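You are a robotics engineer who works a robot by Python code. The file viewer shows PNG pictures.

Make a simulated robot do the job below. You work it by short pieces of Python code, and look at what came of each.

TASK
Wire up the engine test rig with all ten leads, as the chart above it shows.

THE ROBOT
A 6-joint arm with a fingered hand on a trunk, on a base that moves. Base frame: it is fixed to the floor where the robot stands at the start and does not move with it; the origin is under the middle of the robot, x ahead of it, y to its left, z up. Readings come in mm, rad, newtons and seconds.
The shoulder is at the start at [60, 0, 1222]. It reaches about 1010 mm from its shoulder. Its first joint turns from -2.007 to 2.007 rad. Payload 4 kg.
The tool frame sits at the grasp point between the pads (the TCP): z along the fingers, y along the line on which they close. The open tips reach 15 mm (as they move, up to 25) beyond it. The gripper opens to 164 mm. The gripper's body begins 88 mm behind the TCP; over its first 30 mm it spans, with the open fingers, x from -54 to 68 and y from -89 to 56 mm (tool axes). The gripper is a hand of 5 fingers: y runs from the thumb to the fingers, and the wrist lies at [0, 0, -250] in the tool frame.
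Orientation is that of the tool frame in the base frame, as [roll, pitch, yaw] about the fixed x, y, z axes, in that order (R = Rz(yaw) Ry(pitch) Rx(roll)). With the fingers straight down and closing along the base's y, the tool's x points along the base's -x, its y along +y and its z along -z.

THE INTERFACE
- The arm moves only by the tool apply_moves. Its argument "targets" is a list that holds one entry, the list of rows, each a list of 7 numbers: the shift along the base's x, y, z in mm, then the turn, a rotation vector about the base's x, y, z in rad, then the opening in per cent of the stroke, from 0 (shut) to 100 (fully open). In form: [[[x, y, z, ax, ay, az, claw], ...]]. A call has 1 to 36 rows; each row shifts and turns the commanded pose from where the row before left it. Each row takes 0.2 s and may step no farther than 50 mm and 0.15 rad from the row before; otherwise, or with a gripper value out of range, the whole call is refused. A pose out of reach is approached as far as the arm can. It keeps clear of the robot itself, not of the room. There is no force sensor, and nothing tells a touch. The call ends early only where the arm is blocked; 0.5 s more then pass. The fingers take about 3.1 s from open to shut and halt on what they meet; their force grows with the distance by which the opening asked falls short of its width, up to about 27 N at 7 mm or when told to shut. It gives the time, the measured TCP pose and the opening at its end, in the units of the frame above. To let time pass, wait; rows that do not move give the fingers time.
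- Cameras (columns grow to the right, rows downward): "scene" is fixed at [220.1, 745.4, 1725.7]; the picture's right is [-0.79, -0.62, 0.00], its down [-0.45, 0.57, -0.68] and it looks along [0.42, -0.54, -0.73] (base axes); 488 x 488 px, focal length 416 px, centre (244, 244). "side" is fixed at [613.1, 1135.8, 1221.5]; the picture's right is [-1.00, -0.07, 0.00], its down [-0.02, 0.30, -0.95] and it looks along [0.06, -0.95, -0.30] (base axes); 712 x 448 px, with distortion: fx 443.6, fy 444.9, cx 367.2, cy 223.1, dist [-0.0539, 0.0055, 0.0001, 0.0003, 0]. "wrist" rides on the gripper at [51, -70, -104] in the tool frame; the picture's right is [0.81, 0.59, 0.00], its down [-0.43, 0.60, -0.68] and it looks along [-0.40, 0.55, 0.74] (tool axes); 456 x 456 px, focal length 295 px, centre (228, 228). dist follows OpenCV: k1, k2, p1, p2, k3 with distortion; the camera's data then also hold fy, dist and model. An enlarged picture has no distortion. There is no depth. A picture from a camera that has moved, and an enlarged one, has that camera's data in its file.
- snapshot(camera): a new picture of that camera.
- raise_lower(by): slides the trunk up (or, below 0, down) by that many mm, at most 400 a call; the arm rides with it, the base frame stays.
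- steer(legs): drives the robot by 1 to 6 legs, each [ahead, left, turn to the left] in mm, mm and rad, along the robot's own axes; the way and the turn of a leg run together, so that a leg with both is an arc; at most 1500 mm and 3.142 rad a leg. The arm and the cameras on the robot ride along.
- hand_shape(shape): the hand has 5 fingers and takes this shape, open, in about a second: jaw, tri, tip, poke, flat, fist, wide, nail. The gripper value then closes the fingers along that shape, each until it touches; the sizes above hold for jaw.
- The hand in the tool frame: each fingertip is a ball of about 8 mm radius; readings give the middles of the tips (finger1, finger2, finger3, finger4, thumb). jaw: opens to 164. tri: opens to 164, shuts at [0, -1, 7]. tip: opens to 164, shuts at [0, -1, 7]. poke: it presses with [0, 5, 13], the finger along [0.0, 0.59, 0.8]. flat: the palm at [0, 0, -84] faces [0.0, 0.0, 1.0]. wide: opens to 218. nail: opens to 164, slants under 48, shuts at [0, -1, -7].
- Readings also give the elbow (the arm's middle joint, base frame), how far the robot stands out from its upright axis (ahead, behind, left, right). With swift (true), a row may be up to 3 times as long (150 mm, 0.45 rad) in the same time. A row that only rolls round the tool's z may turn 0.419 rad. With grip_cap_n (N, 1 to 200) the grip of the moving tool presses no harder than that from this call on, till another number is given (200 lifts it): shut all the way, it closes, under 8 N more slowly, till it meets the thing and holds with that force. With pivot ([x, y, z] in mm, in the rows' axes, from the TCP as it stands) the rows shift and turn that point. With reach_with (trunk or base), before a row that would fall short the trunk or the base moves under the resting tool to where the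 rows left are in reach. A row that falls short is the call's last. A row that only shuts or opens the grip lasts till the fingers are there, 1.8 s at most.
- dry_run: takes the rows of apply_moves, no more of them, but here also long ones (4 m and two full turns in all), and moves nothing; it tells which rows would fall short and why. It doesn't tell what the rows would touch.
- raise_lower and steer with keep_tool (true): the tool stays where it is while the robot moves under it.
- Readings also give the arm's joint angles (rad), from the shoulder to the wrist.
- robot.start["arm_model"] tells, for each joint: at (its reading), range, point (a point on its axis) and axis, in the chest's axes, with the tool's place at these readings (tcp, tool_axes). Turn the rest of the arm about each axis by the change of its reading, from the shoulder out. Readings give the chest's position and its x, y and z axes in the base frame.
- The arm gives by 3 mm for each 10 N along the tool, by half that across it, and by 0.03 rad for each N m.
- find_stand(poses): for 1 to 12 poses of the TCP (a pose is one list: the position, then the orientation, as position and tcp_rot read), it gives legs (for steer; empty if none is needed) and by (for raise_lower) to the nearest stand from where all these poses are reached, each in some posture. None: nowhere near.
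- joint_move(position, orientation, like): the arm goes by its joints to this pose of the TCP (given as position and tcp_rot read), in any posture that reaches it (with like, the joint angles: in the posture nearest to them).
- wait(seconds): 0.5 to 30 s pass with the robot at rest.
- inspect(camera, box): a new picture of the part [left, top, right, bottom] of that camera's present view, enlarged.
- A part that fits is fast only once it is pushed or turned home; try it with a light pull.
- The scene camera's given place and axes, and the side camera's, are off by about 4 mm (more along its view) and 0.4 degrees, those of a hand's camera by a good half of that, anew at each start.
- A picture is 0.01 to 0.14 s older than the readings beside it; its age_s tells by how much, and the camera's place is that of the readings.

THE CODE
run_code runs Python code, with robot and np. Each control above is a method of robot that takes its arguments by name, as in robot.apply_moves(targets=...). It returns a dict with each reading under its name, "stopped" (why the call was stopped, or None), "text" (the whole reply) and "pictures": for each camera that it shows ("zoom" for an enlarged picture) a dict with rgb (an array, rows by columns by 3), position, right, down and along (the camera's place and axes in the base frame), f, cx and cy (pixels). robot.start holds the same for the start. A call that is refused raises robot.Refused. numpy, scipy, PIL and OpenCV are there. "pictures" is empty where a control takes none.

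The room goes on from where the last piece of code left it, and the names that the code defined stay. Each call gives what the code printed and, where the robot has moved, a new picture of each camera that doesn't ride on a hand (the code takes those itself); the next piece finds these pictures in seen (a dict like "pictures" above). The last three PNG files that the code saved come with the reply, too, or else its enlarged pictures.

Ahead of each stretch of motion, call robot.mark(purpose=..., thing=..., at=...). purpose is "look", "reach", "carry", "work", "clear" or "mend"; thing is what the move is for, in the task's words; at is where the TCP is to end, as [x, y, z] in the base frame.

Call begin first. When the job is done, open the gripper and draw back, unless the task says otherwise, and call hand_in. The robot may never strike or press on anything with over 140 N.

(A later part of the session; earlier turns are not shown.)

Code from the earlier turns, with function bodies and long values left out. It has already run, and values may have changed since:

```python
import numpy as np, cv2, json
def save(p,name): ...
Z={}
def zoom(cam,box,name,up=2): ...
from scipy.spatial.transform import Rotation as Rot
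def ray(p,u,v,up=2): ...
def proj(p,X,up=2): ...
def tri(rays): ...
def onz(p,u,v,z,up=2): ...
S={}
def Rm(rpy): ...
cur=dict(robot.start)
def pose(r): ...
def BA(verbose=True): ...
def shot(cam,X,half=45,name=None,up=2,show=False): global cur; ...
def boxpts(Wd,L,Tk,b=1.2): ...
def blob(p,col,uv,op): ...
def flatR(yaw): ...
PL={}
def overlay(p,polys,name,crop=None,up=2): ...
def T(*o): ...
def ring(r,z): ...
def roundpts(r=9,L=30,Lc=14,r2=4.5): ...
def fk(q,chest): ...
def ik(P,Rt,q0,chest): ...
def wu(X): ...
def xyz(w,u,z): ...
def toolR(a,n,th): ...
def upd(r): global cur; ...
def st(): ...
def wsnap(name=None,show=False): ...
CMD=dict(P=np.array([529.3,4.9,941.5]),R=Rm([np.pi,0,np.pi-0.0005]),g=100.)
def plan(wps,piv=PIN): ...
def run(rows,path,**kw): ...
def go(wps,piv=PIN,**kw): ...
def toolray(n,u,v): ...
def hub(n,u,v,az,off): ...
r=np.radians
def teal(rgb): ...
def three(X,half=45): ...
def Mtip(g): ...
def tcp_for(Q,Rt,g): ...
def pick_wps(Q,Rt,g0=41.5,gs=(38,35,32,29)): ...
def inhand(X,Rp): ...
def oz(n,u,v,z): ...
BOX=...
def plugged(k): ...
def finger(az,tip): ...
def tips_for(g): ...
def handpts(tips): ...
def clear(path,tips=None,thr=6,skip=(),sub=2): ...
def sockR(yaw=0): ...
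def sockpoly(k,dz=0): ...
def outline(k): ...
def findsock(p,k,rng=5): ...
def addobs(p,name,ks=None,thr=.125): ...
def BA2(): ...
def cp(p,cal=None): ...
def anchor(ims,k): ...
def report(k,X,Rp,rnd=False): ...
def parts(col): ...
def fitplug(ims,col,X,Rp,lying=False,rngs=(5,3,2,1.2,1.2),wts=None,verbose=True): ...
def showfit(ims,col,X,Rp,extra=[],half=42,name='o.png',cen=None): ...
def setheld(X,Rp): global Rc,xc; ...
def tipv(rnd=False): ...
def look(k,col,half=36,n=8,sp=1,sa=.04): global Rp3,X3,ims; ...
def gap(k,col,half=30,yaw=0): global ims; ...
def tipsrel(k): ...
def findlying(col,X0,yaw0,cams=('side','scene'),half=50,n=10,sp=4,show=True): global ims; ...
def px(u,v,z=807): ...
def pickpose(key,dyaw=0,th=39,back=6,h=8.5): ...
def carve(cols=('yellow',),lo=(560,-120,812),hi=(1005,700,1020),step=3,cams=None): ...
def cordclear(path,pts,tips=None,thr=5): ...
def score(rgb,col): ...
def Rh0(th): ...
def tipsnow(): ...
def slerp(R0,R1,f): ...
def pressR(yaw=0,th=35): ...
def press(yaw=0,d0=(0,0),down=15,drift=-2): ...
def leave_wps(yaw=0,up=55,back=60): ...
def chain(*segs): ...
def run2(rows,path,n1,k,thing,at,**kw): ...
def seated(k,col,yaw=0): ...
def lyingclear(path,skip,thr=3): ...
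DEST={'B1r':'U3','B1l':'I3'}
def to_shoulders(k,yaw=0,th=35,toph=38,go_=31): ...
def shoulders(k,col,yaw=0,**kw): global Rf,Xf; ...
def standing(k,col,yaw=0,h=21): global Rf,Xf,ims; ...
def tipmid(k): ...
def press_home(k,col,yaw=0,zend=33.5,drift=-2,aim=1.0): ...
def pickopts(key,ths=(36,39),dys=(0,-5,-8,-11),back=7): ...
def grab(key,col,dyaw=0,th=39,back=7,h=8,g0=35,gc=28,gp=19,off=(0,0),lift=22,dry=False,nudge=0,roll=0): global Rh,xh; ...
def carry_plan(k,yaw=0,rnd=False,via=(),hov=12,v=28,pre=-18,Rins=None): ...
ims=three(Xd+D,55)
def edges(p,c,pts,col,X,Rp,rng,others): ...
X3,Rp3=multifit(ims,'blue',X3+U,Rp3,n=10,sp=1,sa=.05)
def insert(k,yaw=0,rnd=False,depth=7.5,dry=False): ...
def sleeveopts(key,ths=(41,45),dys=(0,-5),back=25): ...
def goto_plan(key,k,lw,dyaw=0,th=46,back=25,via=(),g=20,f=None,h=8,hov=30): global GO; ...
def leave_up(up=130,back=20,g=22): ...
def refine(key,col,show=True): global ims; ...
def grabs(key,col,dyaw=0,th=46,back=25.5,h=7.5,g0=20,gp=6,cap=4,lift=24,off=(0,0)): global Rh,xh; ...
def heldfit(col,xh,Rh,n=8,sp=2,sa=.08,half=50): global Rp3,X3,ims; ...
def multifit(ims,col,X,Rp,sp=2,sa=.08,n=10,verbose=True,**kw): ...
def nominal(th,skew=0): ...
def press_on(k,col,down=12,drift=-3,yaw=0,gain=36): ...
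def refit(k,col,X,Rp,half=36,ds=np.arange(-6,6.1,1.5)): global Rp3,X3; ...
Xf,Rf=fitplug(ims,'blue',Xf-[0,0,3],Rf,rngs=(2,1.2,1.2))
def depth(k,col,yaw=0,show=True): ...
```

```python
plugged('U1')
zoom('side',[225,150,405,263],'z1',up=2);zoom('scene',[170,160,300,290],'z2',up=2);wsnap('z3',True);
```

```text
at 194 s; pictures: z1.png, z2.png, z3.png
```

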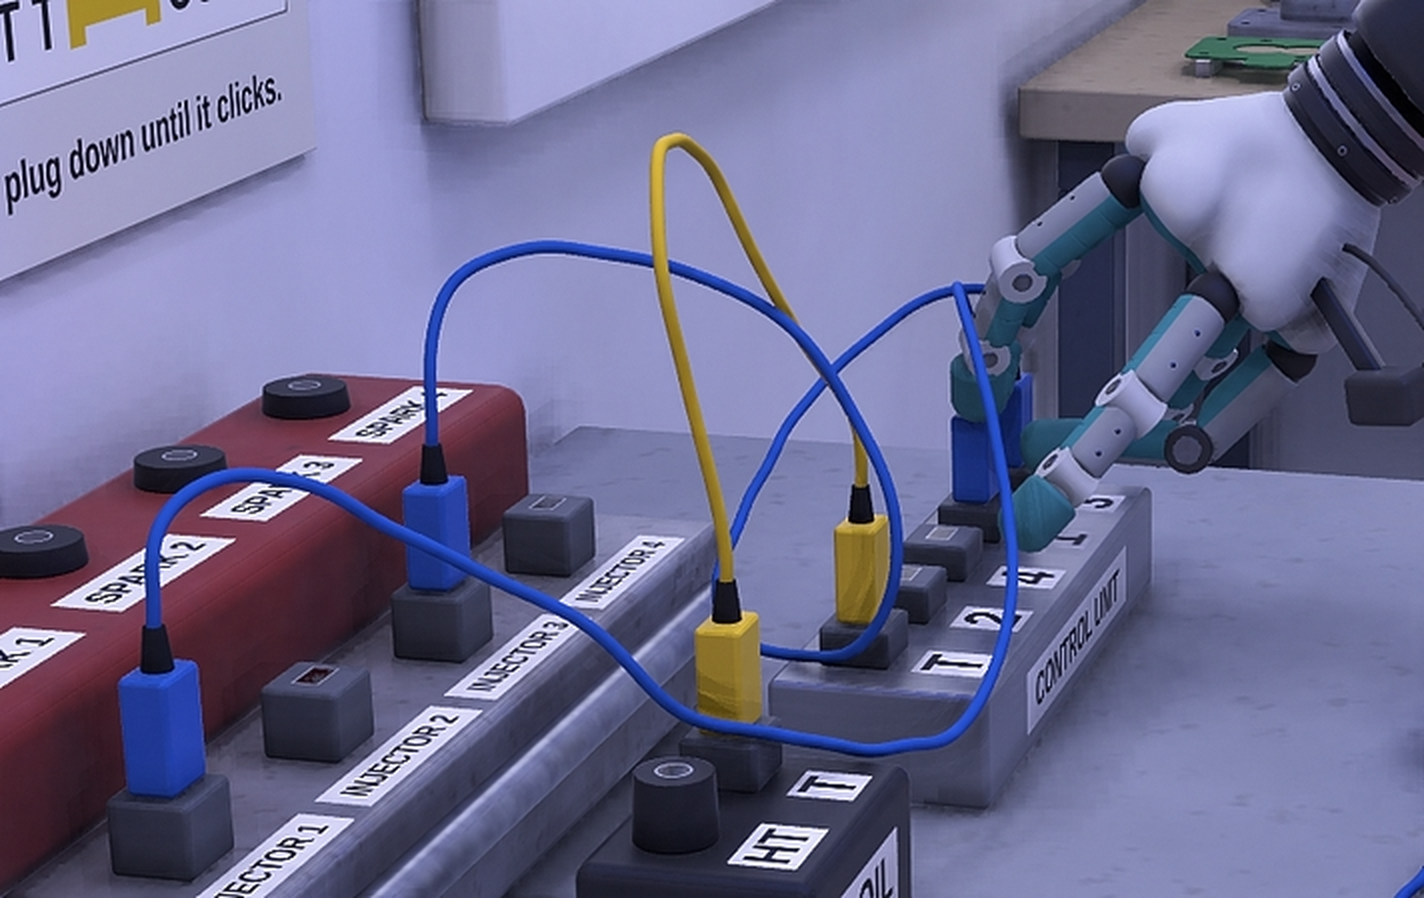

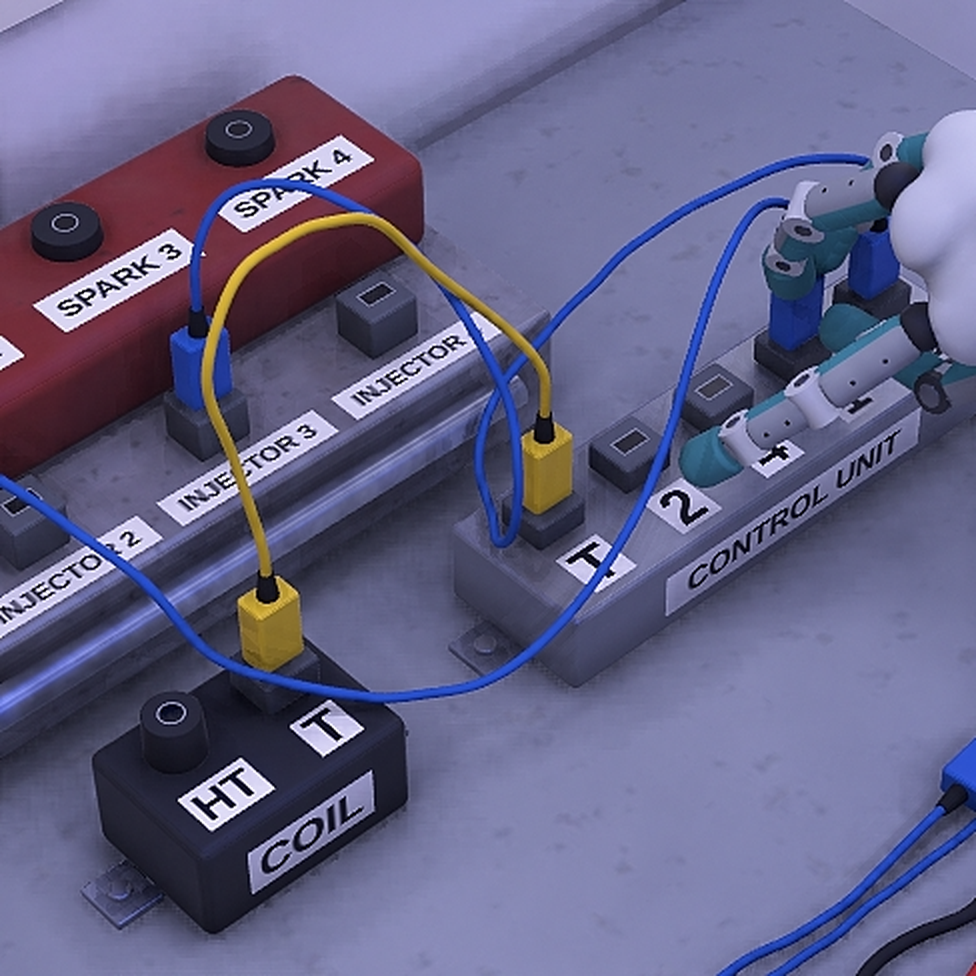

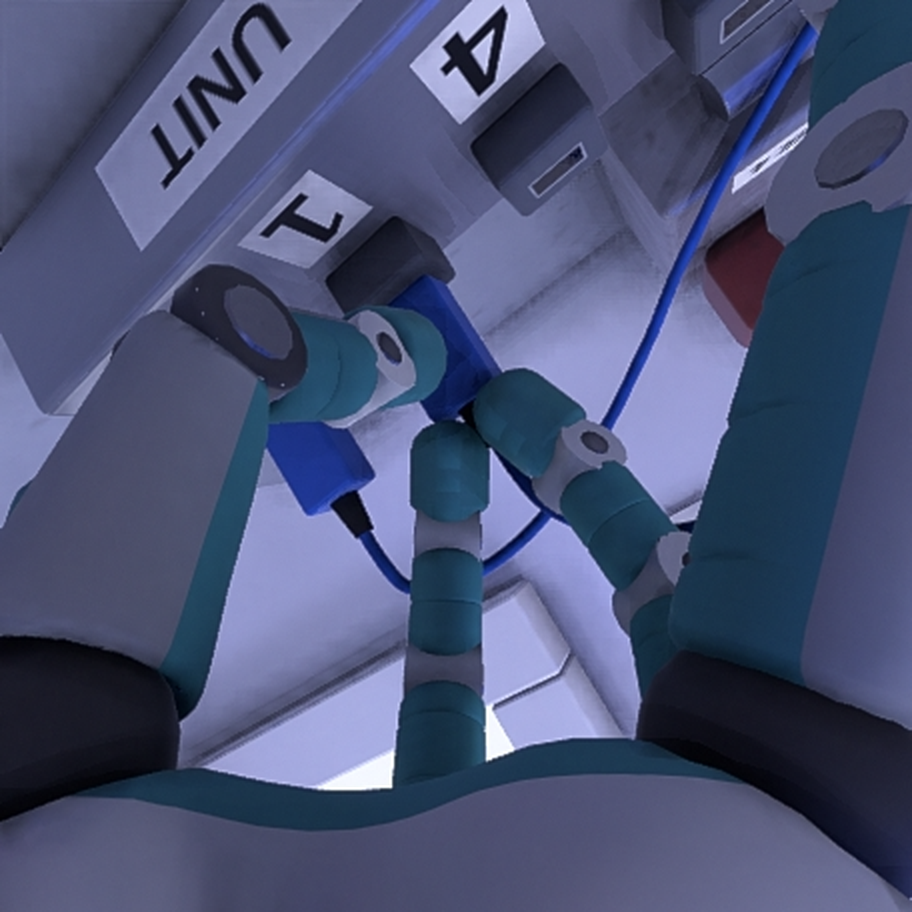

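```python
from scipy.interpolate import splprep,splev
def dens(pts,n=200):
    t,_=splprep(np.array(pts,float).T,s=0,k=min(3,len(pts)-1));return np.array(splev(np.linspace(0,1,n),t)).T
def tricord(pa,A,pb,B,n=120):
    "A,B: polylines (in 2x pixels) of the same stretch of cord in two pictures; monotone match"
    ca,cb=cp(pa),cp(pb);A=dens(A,n);B=dens(B,n)
    ra=np.array([ray(ca,u,v,2)[1] for u,v in A]);rb=np.array([ray(cb,u,v,2)[1] for u,v in B]);ra/=np.linalg.norm(ra,axis=1)[:,None];rb/=np.linalg.norm(rb,axis=1)[:,None]
    b=cb['position']-ca['position'];N=np.cross(ra[:,None],rb[None]);D=np.abs(N@b)/np.linalg.norm(N,axis=2)
    C=np.full((n+1,n+1),1e9);C[0,0]=0
    for i in range(n):
        for j in range(n): C[i+1,j+1]=D[i,j]+min(C[i,j],C[i,j+1]+.3,C[i+1,j]+.3)
    i=j=n;out=[]
    while i>0 and j>0:
        t=np.linalg.lstsq(np.stack([ra[i-1],-rb[j-1]],1),b,rcond=None)[0];out.append((ca['position']+t[0]*ra[i-1]+cb['position']+t[1]*rb[j-1])/2)
        k=np.argmin([C[i-1,j-1],C[i-1,j]+.3,C[i,j-1]+.3]);i,j=[(i-1,j-1),(i-1,j),(i,j-1)][k]
    return np.array(out[::-1])
for k,c in(('z1','side'),('z2','scene')): Z[k]['cam']=c
c2=tricord(Z['z1'],[(958,287),(975,340),(997,440),(1011,540),(1008,630),(985,705),(940,742),(860,750),(760,733),(690,717),(640,675),(590,628),(500,583),(400,535)],Z['z2'],[(775,203),(745,222),(712,300),(680,410),(650,490),(600,580),(540,648),(470,685),(380,698),(270,680),(210,655),(150,590),(70,527),(0,485)])
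print([wu(x).round(0).tolist() for x in c2[::8]])
c1=tricord(Z['z1'],[(432,440),(432,350),(460,275),(540,245),(650,260),(760,300),(830,375),(885,480),(897,560),(875,635),(830,657)],Z['z2'],[(197,310),(198,250),(225,197),(270,184),(330,197),(400,240),(460,305),(505,390),(518,470),(514,530),(502,543)])
print([wu(x).round(0).tolist() for x in c1[::8]])
cy=tricord(Z['z1'],[(726,580),(710,470),(675,340),(658,230),(662,155),(680,137),(710,165),(750,250),(800,330),(850,410),(860,485)],Z['z2'],[(267,575),(245,490),(213,400),(213,330),(245,265),(330,220),(380,225),(440,280),(510,335),(543,375),(546,415)])
print([wu(x).round(0).tolist() for x in cy[::8]])
```

```text
[[754.0, 45.0, 936.0], [741.0, 87.0, 940.0], [729.0, 109.0, 922.0], [718.0, 130.0, 903.0], [709.0, 151.0, 885.0], [702.0, 177.0, 872.0], [697.0, 204.0, 859.0], [699.0, 227.0, 847.0], [708.0, 250.0, 841.0], [716.0, 280.0, 850.0], [730.0, 305.0, 860.0], [746.0, 323.0, 869.0], [762.0, 336.0, 881.0], [775.0, 341.0, 898.0], [789.0, 345.0, 910.0], [806.0, 352.0, 920.0], [822.0, 361.0, 930.0]]
[[867.0, 249.0, 928.0], [868.0, 247.0, 944.0], [868.0, 241.0, 964.0], [864.0, 230.0, 976.0], [850.0, 220.0, 984.0], [835.0, 211.0, 984.0], [820.0, 204.0, 980.0], [804.0, 200.0, 976.0], [788.0, 199.0, 971.0], [773.0, 197.0, 963.0], [762.0, 195.0, 951.0], [752.0, 194.0, 936.0], [743.0, 196.0, 922.0], [736.0, 200.0, 907.0], [732.0, 203.0, 888.0], [734.0, 208.0, 871.0], [749.0, 197.0, 851.0]]
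[[752.0, 310.0, 910.0], [753.0, 310.0, 928.0], [755.0, 311.0, 945.0], [758.0, 314.0, 961.0], [761.0, 316.0, 978.0], [763.0, 317.0, 994.0], [766.0, 314.0, 1010.0], [771.0, 305.0, 1024.0], [773.0, 290.0, 1032.0], [781.0, 266.0, 1027.0], [779.0, 247.0, 1025.0], [780.0, 224.0, 1008.0], [777.0, 212.0, 990.0], [772.0, 202.0, 972.0], [766.0, 189.0, 953.0], [760.0, 176.0, 934.0], [756.0, 168.0, 916.0]]
at 194 s; pictures: none, as the robot has not moved
```

```python
BOX.pop('yarch',None);CORDS={'B2':c2,'B1':c1,'Y':cy}
def cclear(path,tips=None,thr=4):
    out={};H=None if tips is None else handpts(tips)
    for i,(P,R,g) in enumerate(path):
        q,rad,nm=H if H is not None else handpts(tips_for(g));X=q@R.T+P
        for k,c in CORDS.items():
            d=np.linalg.norm(X[:,None]-c[None],axis=2).min(1)-rad-2
            for j in np.nonzero(d<thr)[0]:
                key=k+'/'+nm[j].split('.')[0]
                if key not in out or d[j]<out[key][0]: out[key]=(round(float(d[j]),1),i)
    return out
PL['B3l']=findlying('blue',PL['B3l'][0],PL['B3l'][1]);print(wu(PL['B3l'][0]),np.degrees(PL['B3l'][1]))
PL['B4l']=findlying('blue',PL['B4l'][0],PL['B4l'][1],show=False);print(wu(PL['B4l'][0]),np.degrees(PL['B4l'][1]))
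sleeveopts('B3l',(46,),(0,-4,4),25.5);DEST['B3l']='I2'
path=goto_plan('B3l','U1',leave_wps(),via=[xyz(615,110,965),xyz(570,420,955)],f=[.12,.6]);print(cclear(path))
for P,R,g in path: print(wu(P).round(0),end=' ')
```

```text
inliers 206 fit n [93, 129] mad 0.16 X(wu) [576.  763.8 805.5] axis [-0.046, 0.998, 0.046]
[576.  763.8 805.5] 83.61754524497186
inliers 190 fit n [88, 123] mad 0.15 X(wu) [553.8 681.7 806. ] axis [-0.005, 1.0, 0.022]
[553.8 681.7 806. ] 81.28207408796573
46 0 {} {'table/f2.7': (0.1, 0), 'table/f3.7': (0.1, 0)} {'B4l': (-4.7, 'f3.4', 1)}
46 -4 {} {'table/f2.7': (0.1, 0), 'table/f3.7': (0.1, 0)} {'B4l': (-3.2, 'f3.4', 1)}
46 4 {} {'table/f2.7': (0.1, 0), 'table/f3.7': (0.1, 0)} {'B4l': (-6.1, 'f3.4', 1)}
29 {} | pick {} {'B4l': (-4.2, 'f3.4', 1)} every row is in reach
{'B2/f2': (-6.4, 2), 'B2/f1': (-1.7, 2)}
[738.  27. 888.] [738.  27. 894.] [738.  27. 900.] [728.  27. 905.] [718.  27. 909.] [698.  27. 923.] [678.  27. 936.] [650.  56. 944.] [623.  85. 951.] [595. 114. 959.] [590. 155. 960.] [584. 195. 960.] [579. 235. 961.] [574. 275. 962.] [569. 315. 963.] [565. 354. 964.] [561. 394. 964.] [556. 433. 965.] [559. 466. 958.] [561. 499. 951.] [563. 532. 944.] [565. 565. 936.] [568. 598. 929.] [570. 631. 921.] [573. 663. 914.] [575. 696. 906.] [578. 728. 898.] [577. 738. 877.] [577. 748. 856.]
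at 201 s; pictures: scene, side, o.png
```

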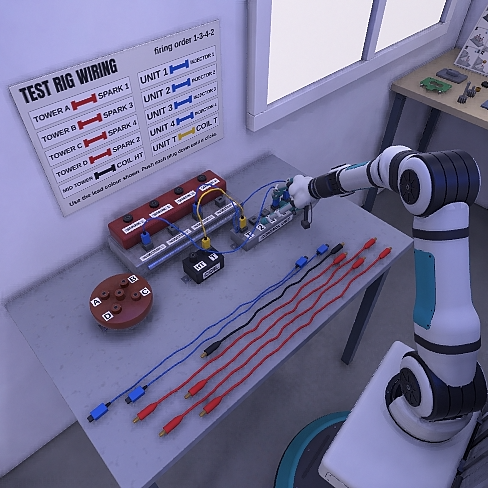

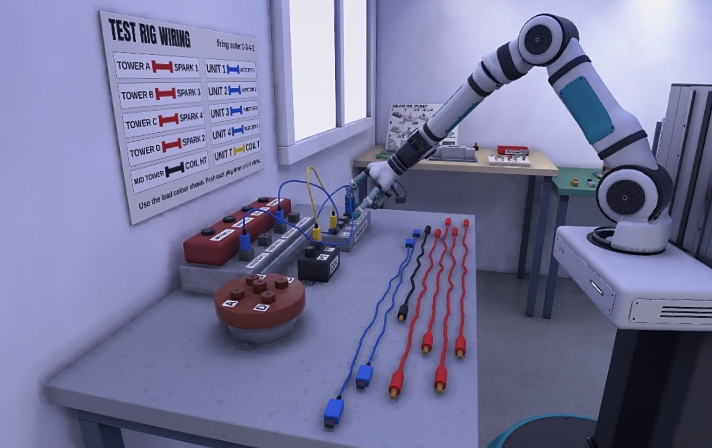

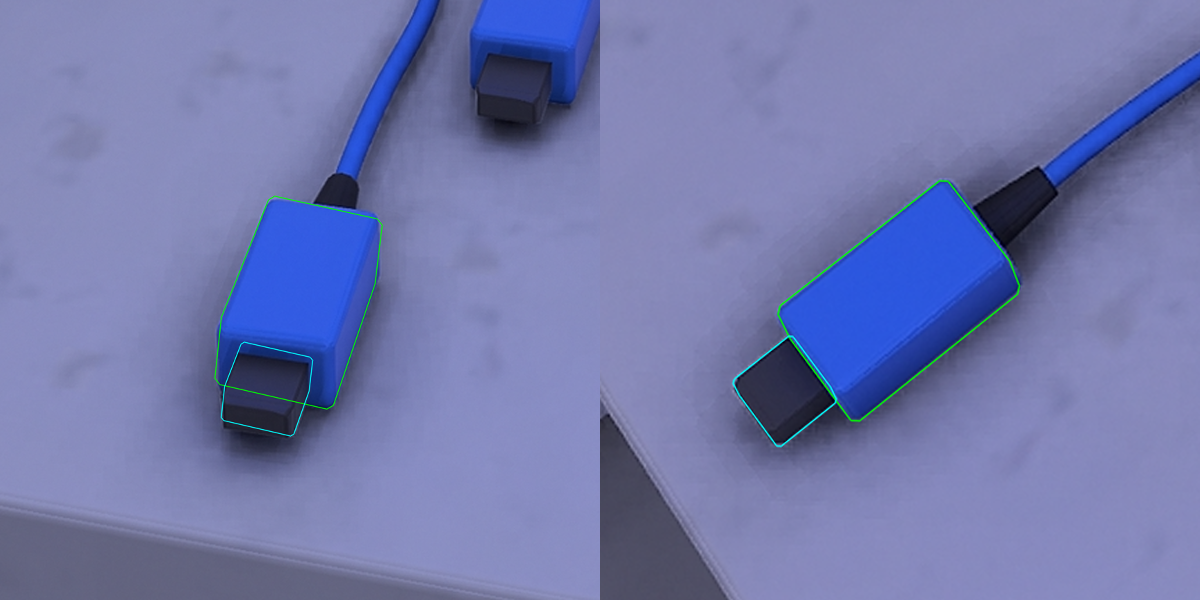

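```python
sleeveopts('B3l',(49,52),(0,-6,-10),25.5);print();sleeveopts('B4l',(46,),(0,-4,4),25.5)
zoom('scene',[80,340,220,450],'z2',up=2);
```

```text
49 0 {} {'table/f2.7': (0.2, 0), 'table/f3.7': (0.2, 0)} {'B4l': (-3.4, 'f3.4', 1)}
49 -6 {} {'table/f2.7': (0.2, 0), 'table/f3.7': (0.2, 0)} {'B4l': (-1.3, 'f3.4', 1)}
49 -10 {} {'table/f2.7': (0.2, 0), 'table/f3.7': (0.2, 0)} {'B4l': (-0.0, 'f3.3', 1)}
52 0 {} {'table/f2.7': (0.2, 0), 'table/f3.7': (0.2, 0)} {'B4l': (-1.8, 'f3.4', 1)}
52 -6 {} {'table/f2.7': (0.2, 0), 'table/f3.7': (0.2, 0)} {'B4l': (0.1, 'f3.4', 1)}
52 -10 {} {'table/f2.7': (0.2, 0), 'table/f3.7': (0.2, 0)} {'B4l': (1.7, 'f3.4', 1)}

46 0 {} {'table/f2.7': (0.1, 0), 'table/f3.7': (0.1, 0)} {}
46 -4 {} {'table/f2.7': (0.1, 0), 'table/f3.7': (0.1, 0)} {}
46 4 {} {'table/f2.7': (0.1, 0), 'table/f3.7': (0.1, 0)} {}
at 203 s; pictures: z2.png
```

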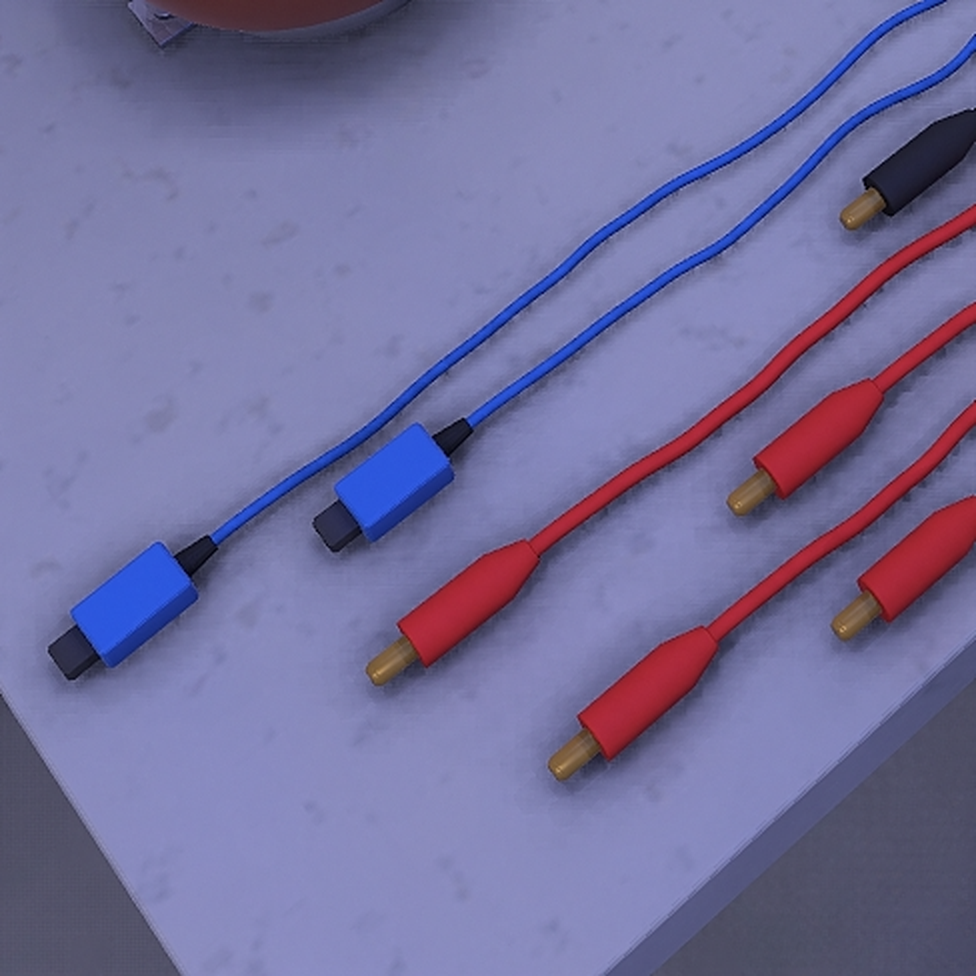

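```python
X,yw=findlying('blue',PL['B4r'][0],r(-98),cams=('scene','side'),sp=2);print(wu(X),np.degrees(yw))
if abs(X[2]-806)<1.5: PL['B4r']=(X,yw)
sleeveopts('B4r',(46,49),(-10,-6,0,6),25.5)
zoom('scene',[270,230,380,300],'z2',up=2);
```

```text
inliers 150 fit n [104, 65] mad 0.14 X(wu) [553.3  29.  805.7] axis [0.047, -0.999, -0.009]
[553.3  29.  805.7] -96.33335439166667
46 -10 {} {'table/f2.7': (0.1, 0), 'table/f3.7': (0.1, 0)} {}
46 -6 {} {'table/f2.7': (0.1, 0), 'table/f3.7': (0.1, 0)} {'B3r': (0.8, 'f3.4', 1)}
46 0 {} {'table/f2.7': (0.1, 0), 'table/f3.7': (0.1, 0)} {'B3r': (-2.4, 'f3.4', 1)}
46 6 {} {'table/f2.7': (0.1, 0), 'table/f3.7': (0.1, 0)} {'B3r': (-4.8, 'f3.4', 1)}
49 -10 {} {'table/f2.7': (0.2, 0), 'table/f3.7': (0.2, 0)} {}
49 -6 {} {'table/f2.7': (0.2, 0), 'table/f3.7': (0.2, 0)} {'B3r': (1.6, 'f3.4', 1)}
49 0 {} {'table/f2.7': (0.2, 0), 'table/f3.7': (0.2, 0)} {'B3r': (-1.3, 'f3.4', 1)}
49 6 {} {'table/f2.7': (0.2, 0), 'table/f3.7': (0.2, 0)} {'B3r': (-3.4, 'f3.4', 1)}
at 208 s; pictures: o.png, z2.png
```

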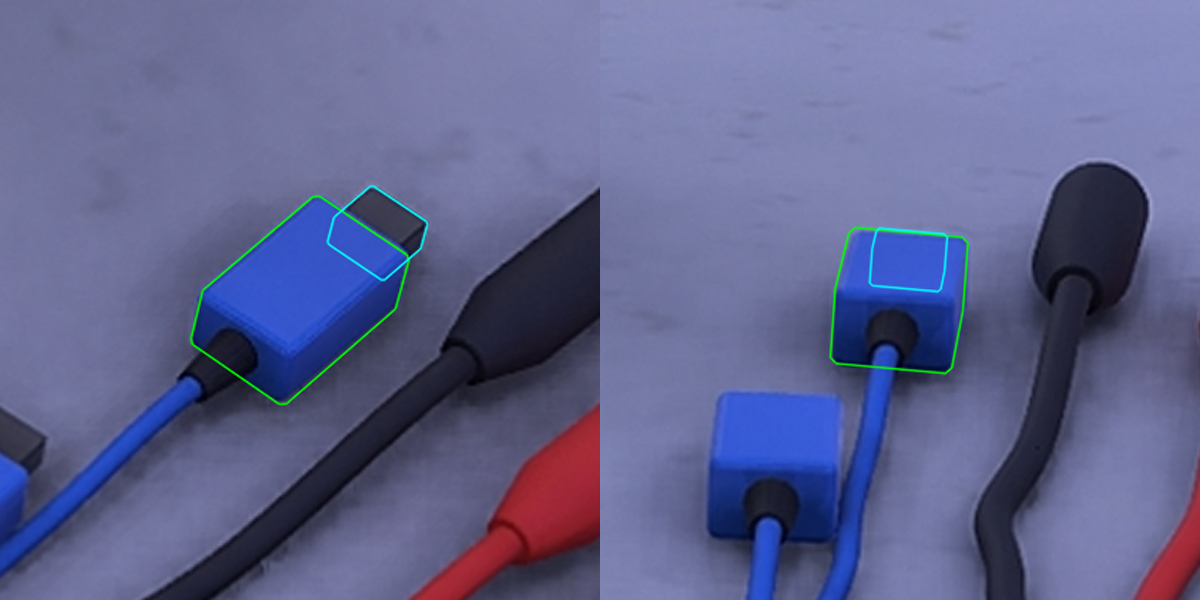

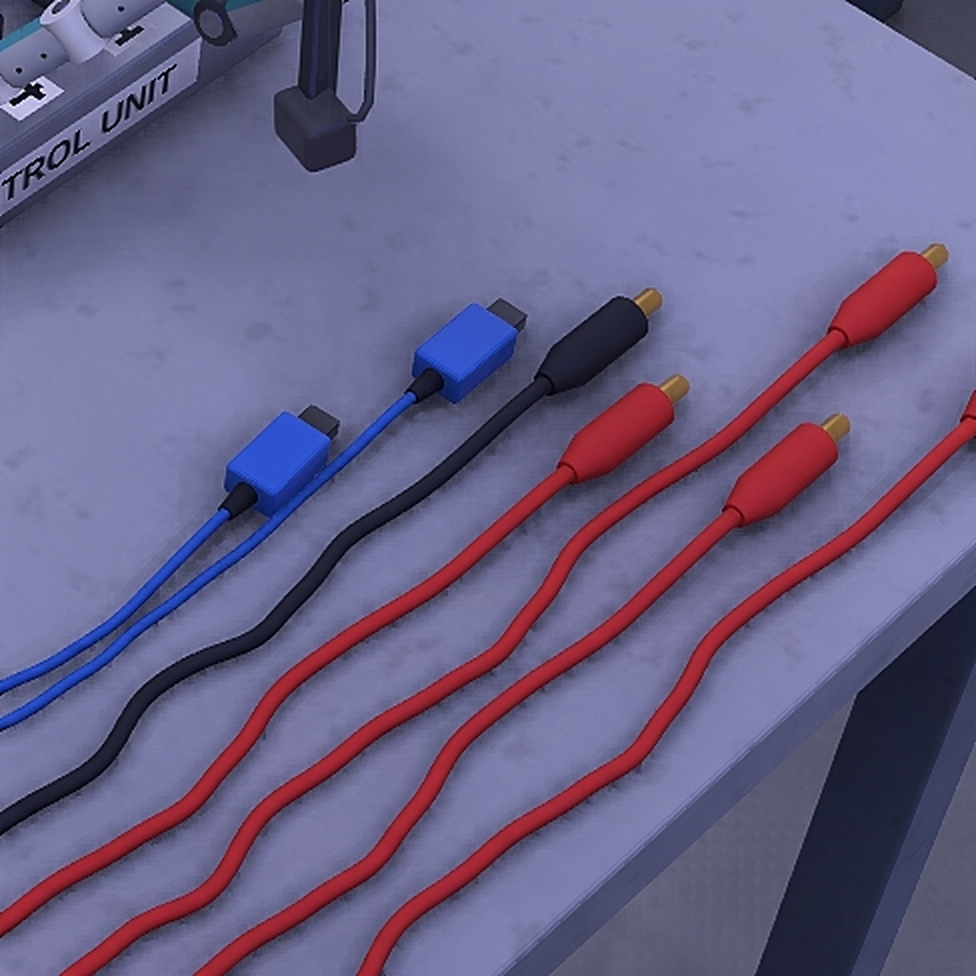

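```python
DEST.update(B4r='U2',B4l='I2',B3l='I4',B3r='U4')
path=goto_plan('B4r','U1',leave_wps(),dyaw=-7.5,via=[xyz(610,45,950)],f=[.45]);print(cclear(path))
for P,R,g in path: print(wu(P).round(0),end=' ')
```

```text
26 {} | pick {} {'B3r': (2.9, 'f3.4', 1)} every row is in reach
{'B2/f2': (-6.4, 2), 'B2/f1': (-1.7, 2)}
[738.  27. 888.] [738.  27. 894.] [738.  27. 900.] [728.  27. 905.] [718.  27. 909.] [698.  27. 923.] [678.  27. 936.] [667.  27. 938.] [655.  28. 940.] [644.  28. 942.] [634.  29. 945.] [623.  30. 947.] [613.  31. 949.] [603.  32. 952.] [593.  34. 954.] [588.  36. 949.] [583.  39. 943.] [578.  42. 937.] [573.  45. 931.] [568.  48. 925.] [564.  52. 918.] [559.  56. 912.] [555.  60. 905.] [550.  65. 898.] [551.  55. 877.] [551.  45. 856.]
at 210 s; pictures: scene, side
```

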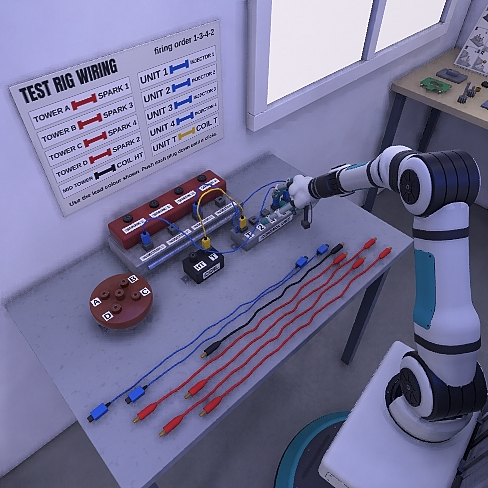

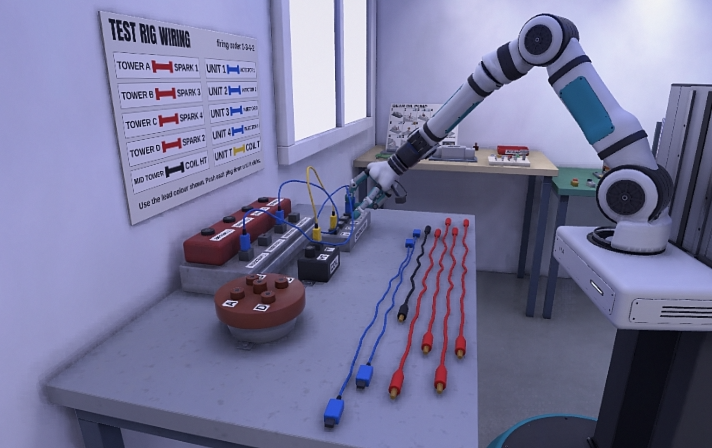

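```python
run2(*GO);refine('B4r','blue');depth('U1','blue',show=False);
```

```text
t 212.8 err [-2.9  0.2  2.1] [0.41, 0.17, -0.24] w 51.9
t 217.1 err [-2.3  0.1  2.1] [0.01, -0.06, -0.24] w 32.6
inliers 98 fit n [98] mad 0.07 X(wu) [554.1  27.8 806.2] axis [0.038, -0.999, -0.004]
  moved [ 0.8 -1.2  0.5] -96.9 roll -4.6
fit n [51, 74] mad 0.12 X(wu) [754.3  25.7 869.7] axis [0.001, -0.004, -1.0]
U1 tip-socket (w,u,z) [  0.5  -0.8 -11.1] lean w,u deg [ 0.1 -0.2] yaw 4.3
at 217 s; pictures: scene, side, o.png
```

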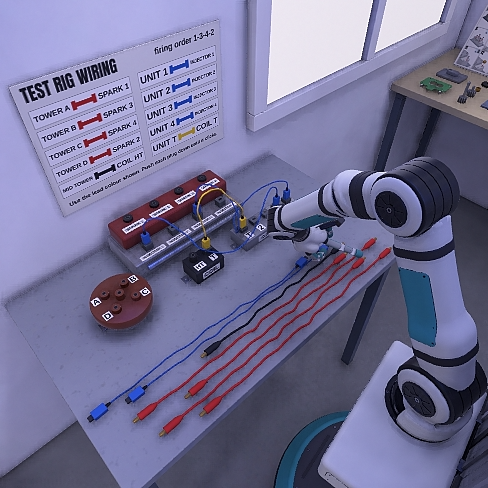

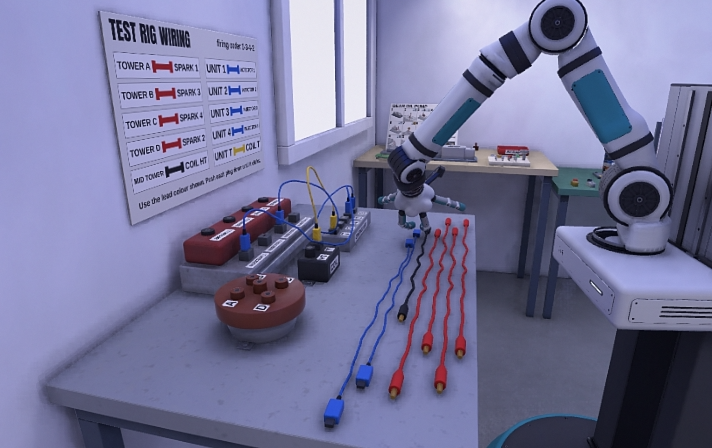

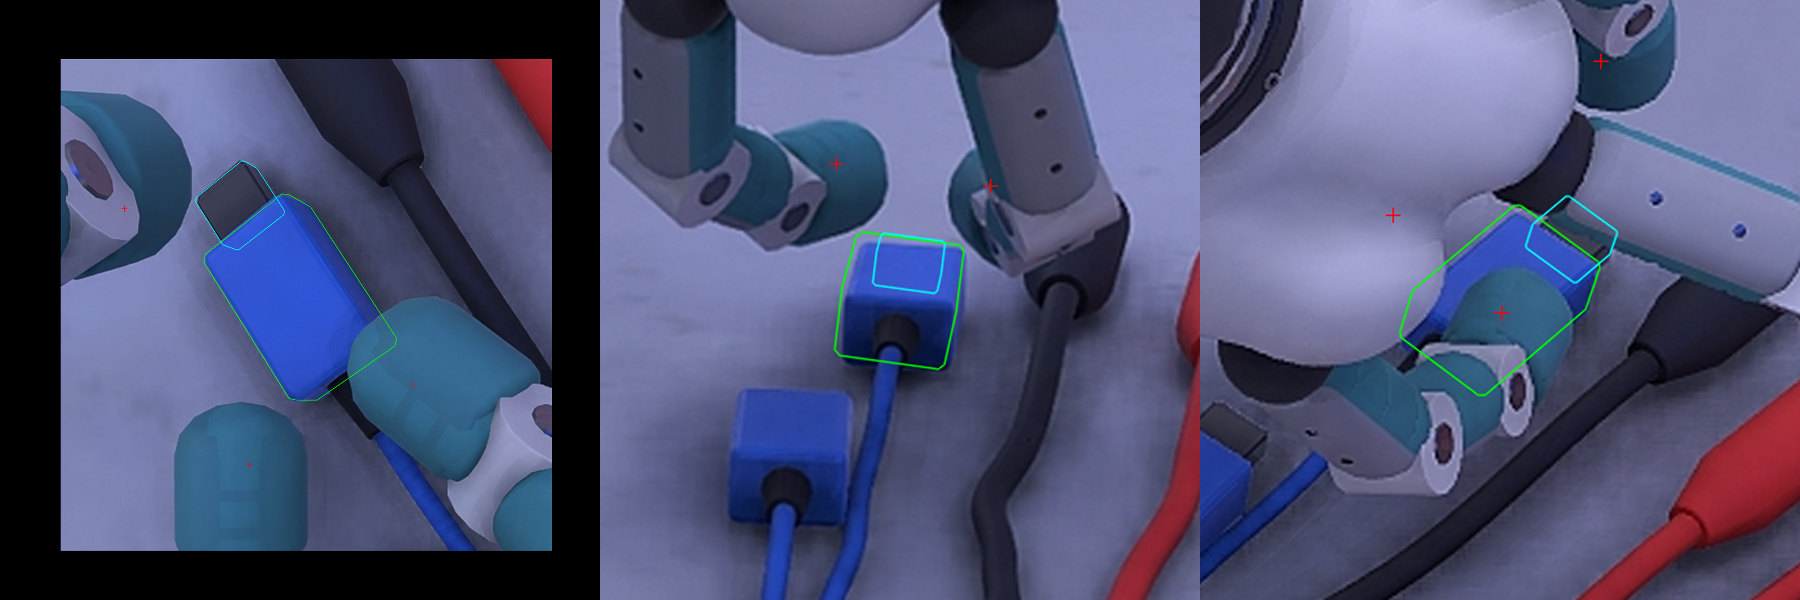

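```python
grabs('B4r','blue',dyaw=-7)
```

```text
clear {} {}
t 219.4 err [-2.2  0.6  0.8] [-0.09, -0.21, -0.04] w 14.8
t 221.2 err [-2.5  0.3  1.4] [-0.15, -0.2, -0.04] w 13.9
[[96.9, -31.2, -0.1], [8.8, 9.8, 5.0], [-10.0, 9.9, 5.6], [-100.6, -32.9, -1.4], [0.6, -10.1, 3.8]]
inliers 89 fit n [74, 10, 17] mad 0.08 X(wu) [551.3  25.  828.1] axis [-0.019, -0.999, -0.04]
wrist shift [-0.6 -0.4 -0.2]
in hand [-0.8 -6.  30. ] theta 43.6 skew -3.8 width axis [1.0, -0.08, 0.02] tips in plug [[7.9, -5.4, -29.6], [-10.9, -5.8, -28.0], [1.2, -21.0, -16.2]]
at 221 s; pictures: scene, side, o.png
```

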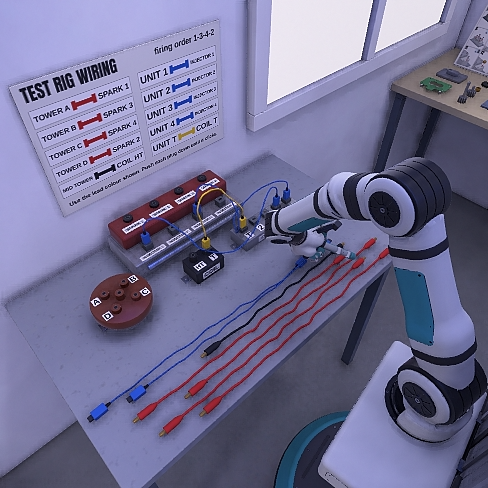

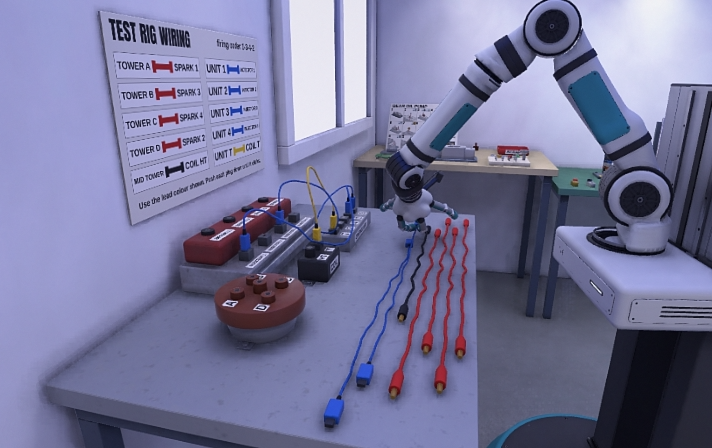

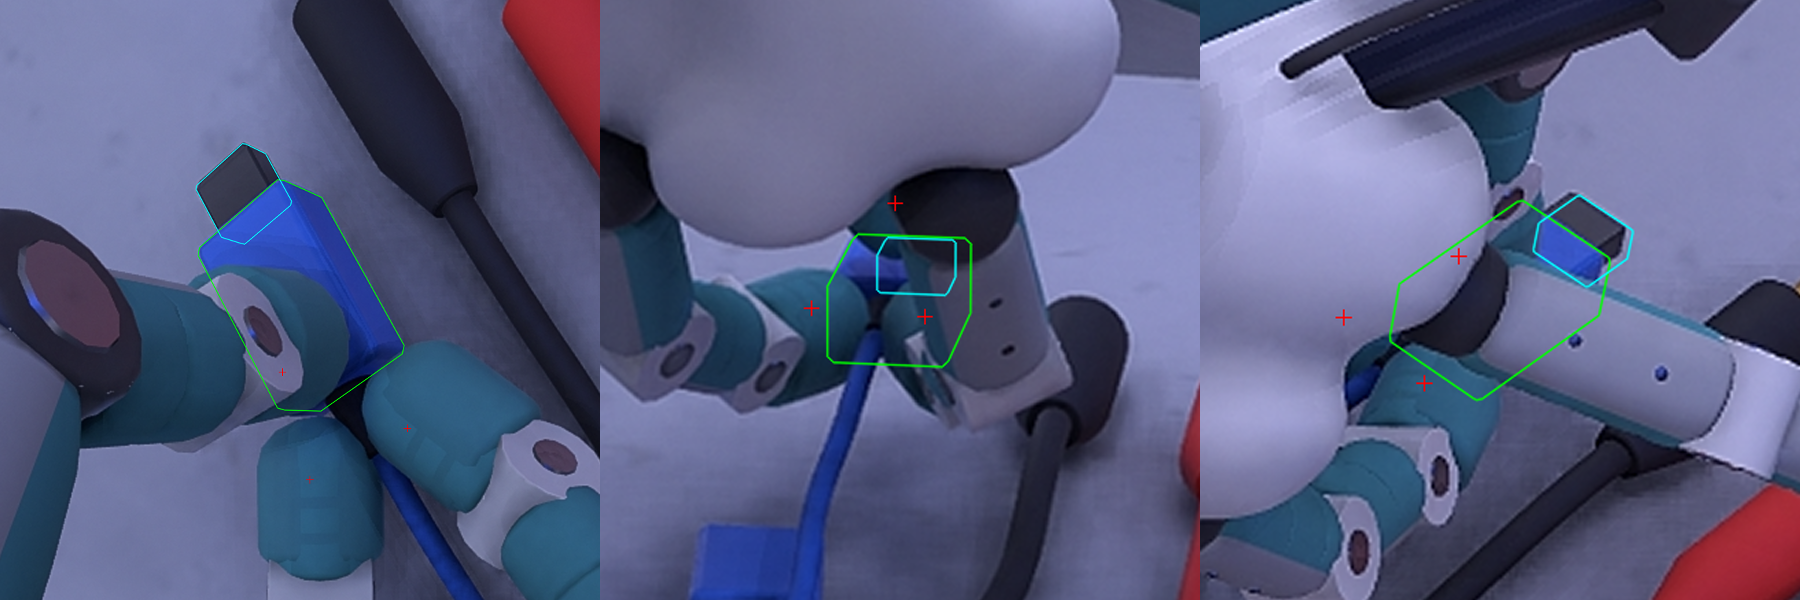

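```python
def prior(x=(-1.5,-7,25),th=46,skew=-4):
    P,R=pose(cur);setheld(P+R@np.array(x,float),R@Rh0(th)@Rot.from_rotvec([0,r(skew),0]).as_matrix())
def cplan(wps,k,rnd=False):
    rows,path=plan(wps,tipv(rnd));t=np.array(cur['fingertips']);Rins=path[-1][1]
    print(len(rows),'rows; path',clear(path,t,8),cclear(path,t),'| home',clear([(S[k]-[0,0,11]-Rins@tipv(rnd),Rins,0)],t,6))
    d=robot.dry_run(targets=[rows[:36]])['text'];print(d.split('\n')[0] if d.startswith('every') else d);return rows,path
prior();Rins=sockR()@Rc.T;R0=CMD['R']
rows,path=cplan([(xyz(560,15,890),slerp(R0,Rins,.17),None,22),(xyz(640,85,895),slerp(R0,Rins,.75),None,22),(xyz(705,118,877),Rins,None,18),(S['U2']+[0,0,13],Rins,None,13)],'U2')
```

```text
21 rows; path {} {'B2/f3': (-9.4, 18), 'B2/f2': (3.5, 18), 'B2/f5': (-6.7, 19)} | home {}
every row is in reach
at 221 s; pictures: scene, side
```

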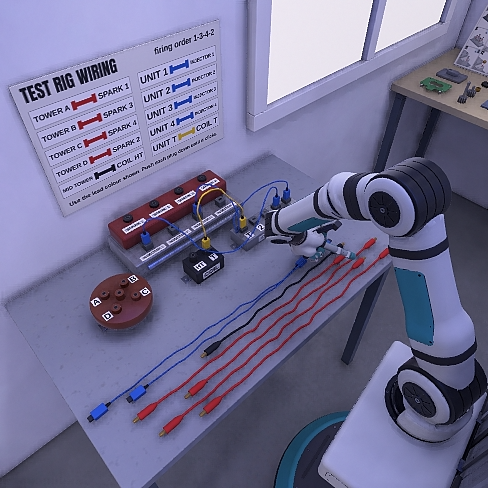

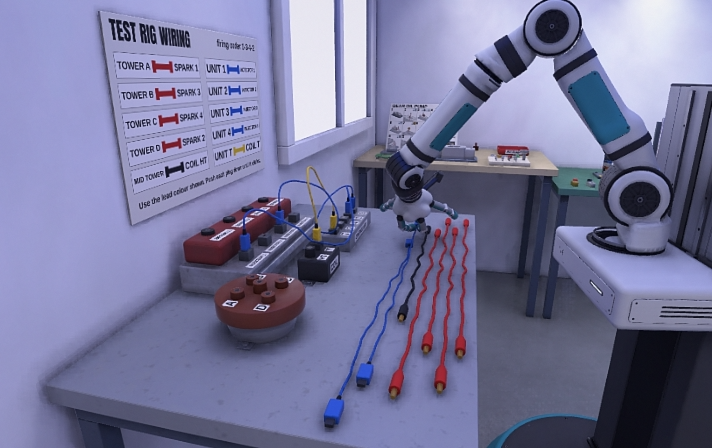

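```python
run(rows,path);look('U2','blue',n=10,sp=2,sa=.1)
```

```text
t 225.9 err [-2.1 -0.3  1.7] [0.13, 0.16, -0.0] w 13.8
wrist [-0.1 -2.6] 0.2; side no socket; scene no socket; 
inliers 66 fit n [31, 38, 29] mad 0.26 X(wu) [751.3 121.  895.9] axis [-0.063, 0.564, -0.823]
in hand [ 0.5 -8.2 23.6] theta 50.0 skew 30.3 width axis [0.72, 0.68, 0.15] tips in plug [[15.4, -13.2, -18.1], [2.0, -3.8, -27.3], [-4.1, -16.8, -9.7]]
tip-socket (w,u,z) [-4.3 14.1 19.9] lean w,u deg [-3.6 32.3] yaw -28.5
at 226 s; pictures: scene, side, o.png
```

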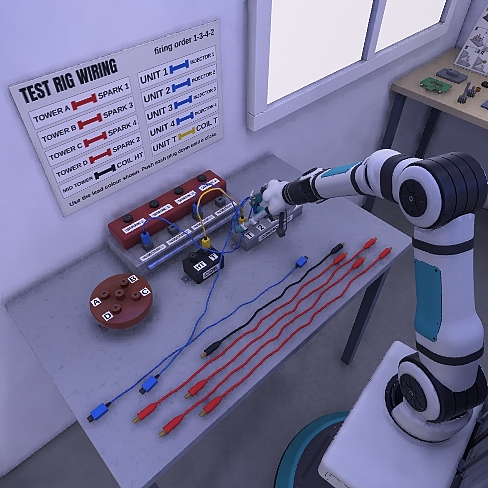

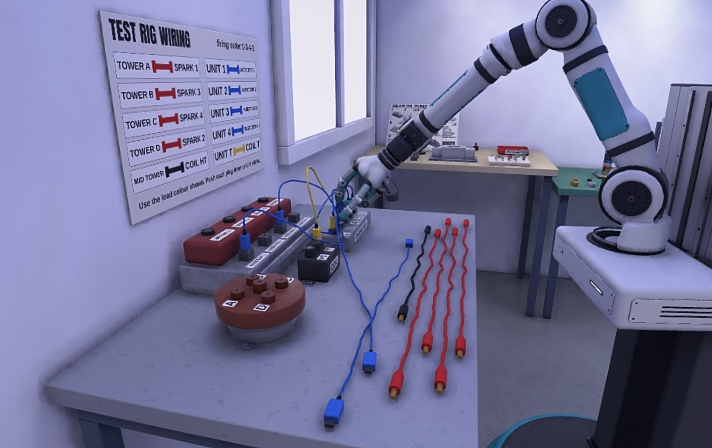

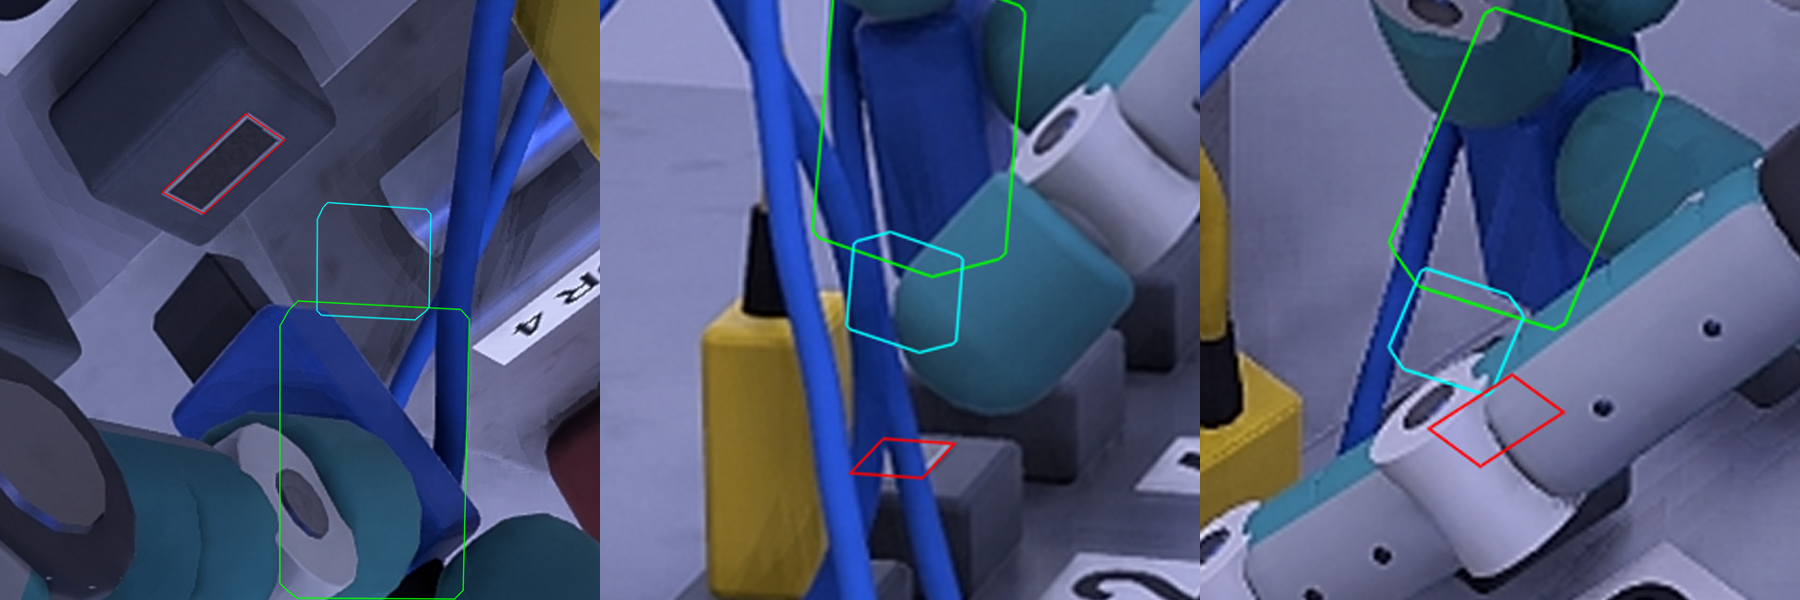

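```python
P,R=pose(cur);X0=P+R@np.array([-4,-8.5,22.]);R0=R@Rh0(51)@Rot.from_rotvec([0,r(-8),0]).as_matrix()
X1,R1=multifit(ims[:1],'blue',X0,R0,n=10,sp=1,sa=.04);inhand(X1,R1)
refit('U2','blue',X1,R1,ds=np.arange(-4,4.1,2))
```

```text
inliers 71 fit n [76] mad 0.06 X(wu) [752.9 114.7 892.6] axis [-0.11, -0.091, -0.99]
in hand [-6.  -9.2 26.7] theta 52.4 skew -9.3 width axis [0.98, -0.18, 0.03] tips in plug [[10.5, -4.7, -30.3], [-8.0, -5.8, -27.0], [6.0, -18.2, -14.1]]
-4.0 [68, 26, 24] [750.3 115.6 894.2] | -2.0 [68, 26, 23] [750.2 115.6 894.2] | 0.0 [69, 25, 23] [750.5 115.5 894.1] | 2.0 [68, 25, 25] [750.5 115.5 894.1] | 4.0 [66, 16, 4] [758.1 113.3 890.3] | 
in hand [-4.9 -9.9 23.7] theta 52.7 skew -8.7 width axis [0.98, -0.21, -0.03] tips in plug [[9.8, -1.4, -28.8], [-8.6, -3.8, -25.6], [6.1, -15.2, -12.6]]
tip-socket (w,u,z) [-6.8 -8.7 13.7] lean w,u deg [-6.7 -4.7] yaw 9.7
at 226 s; pictures: o.png
```

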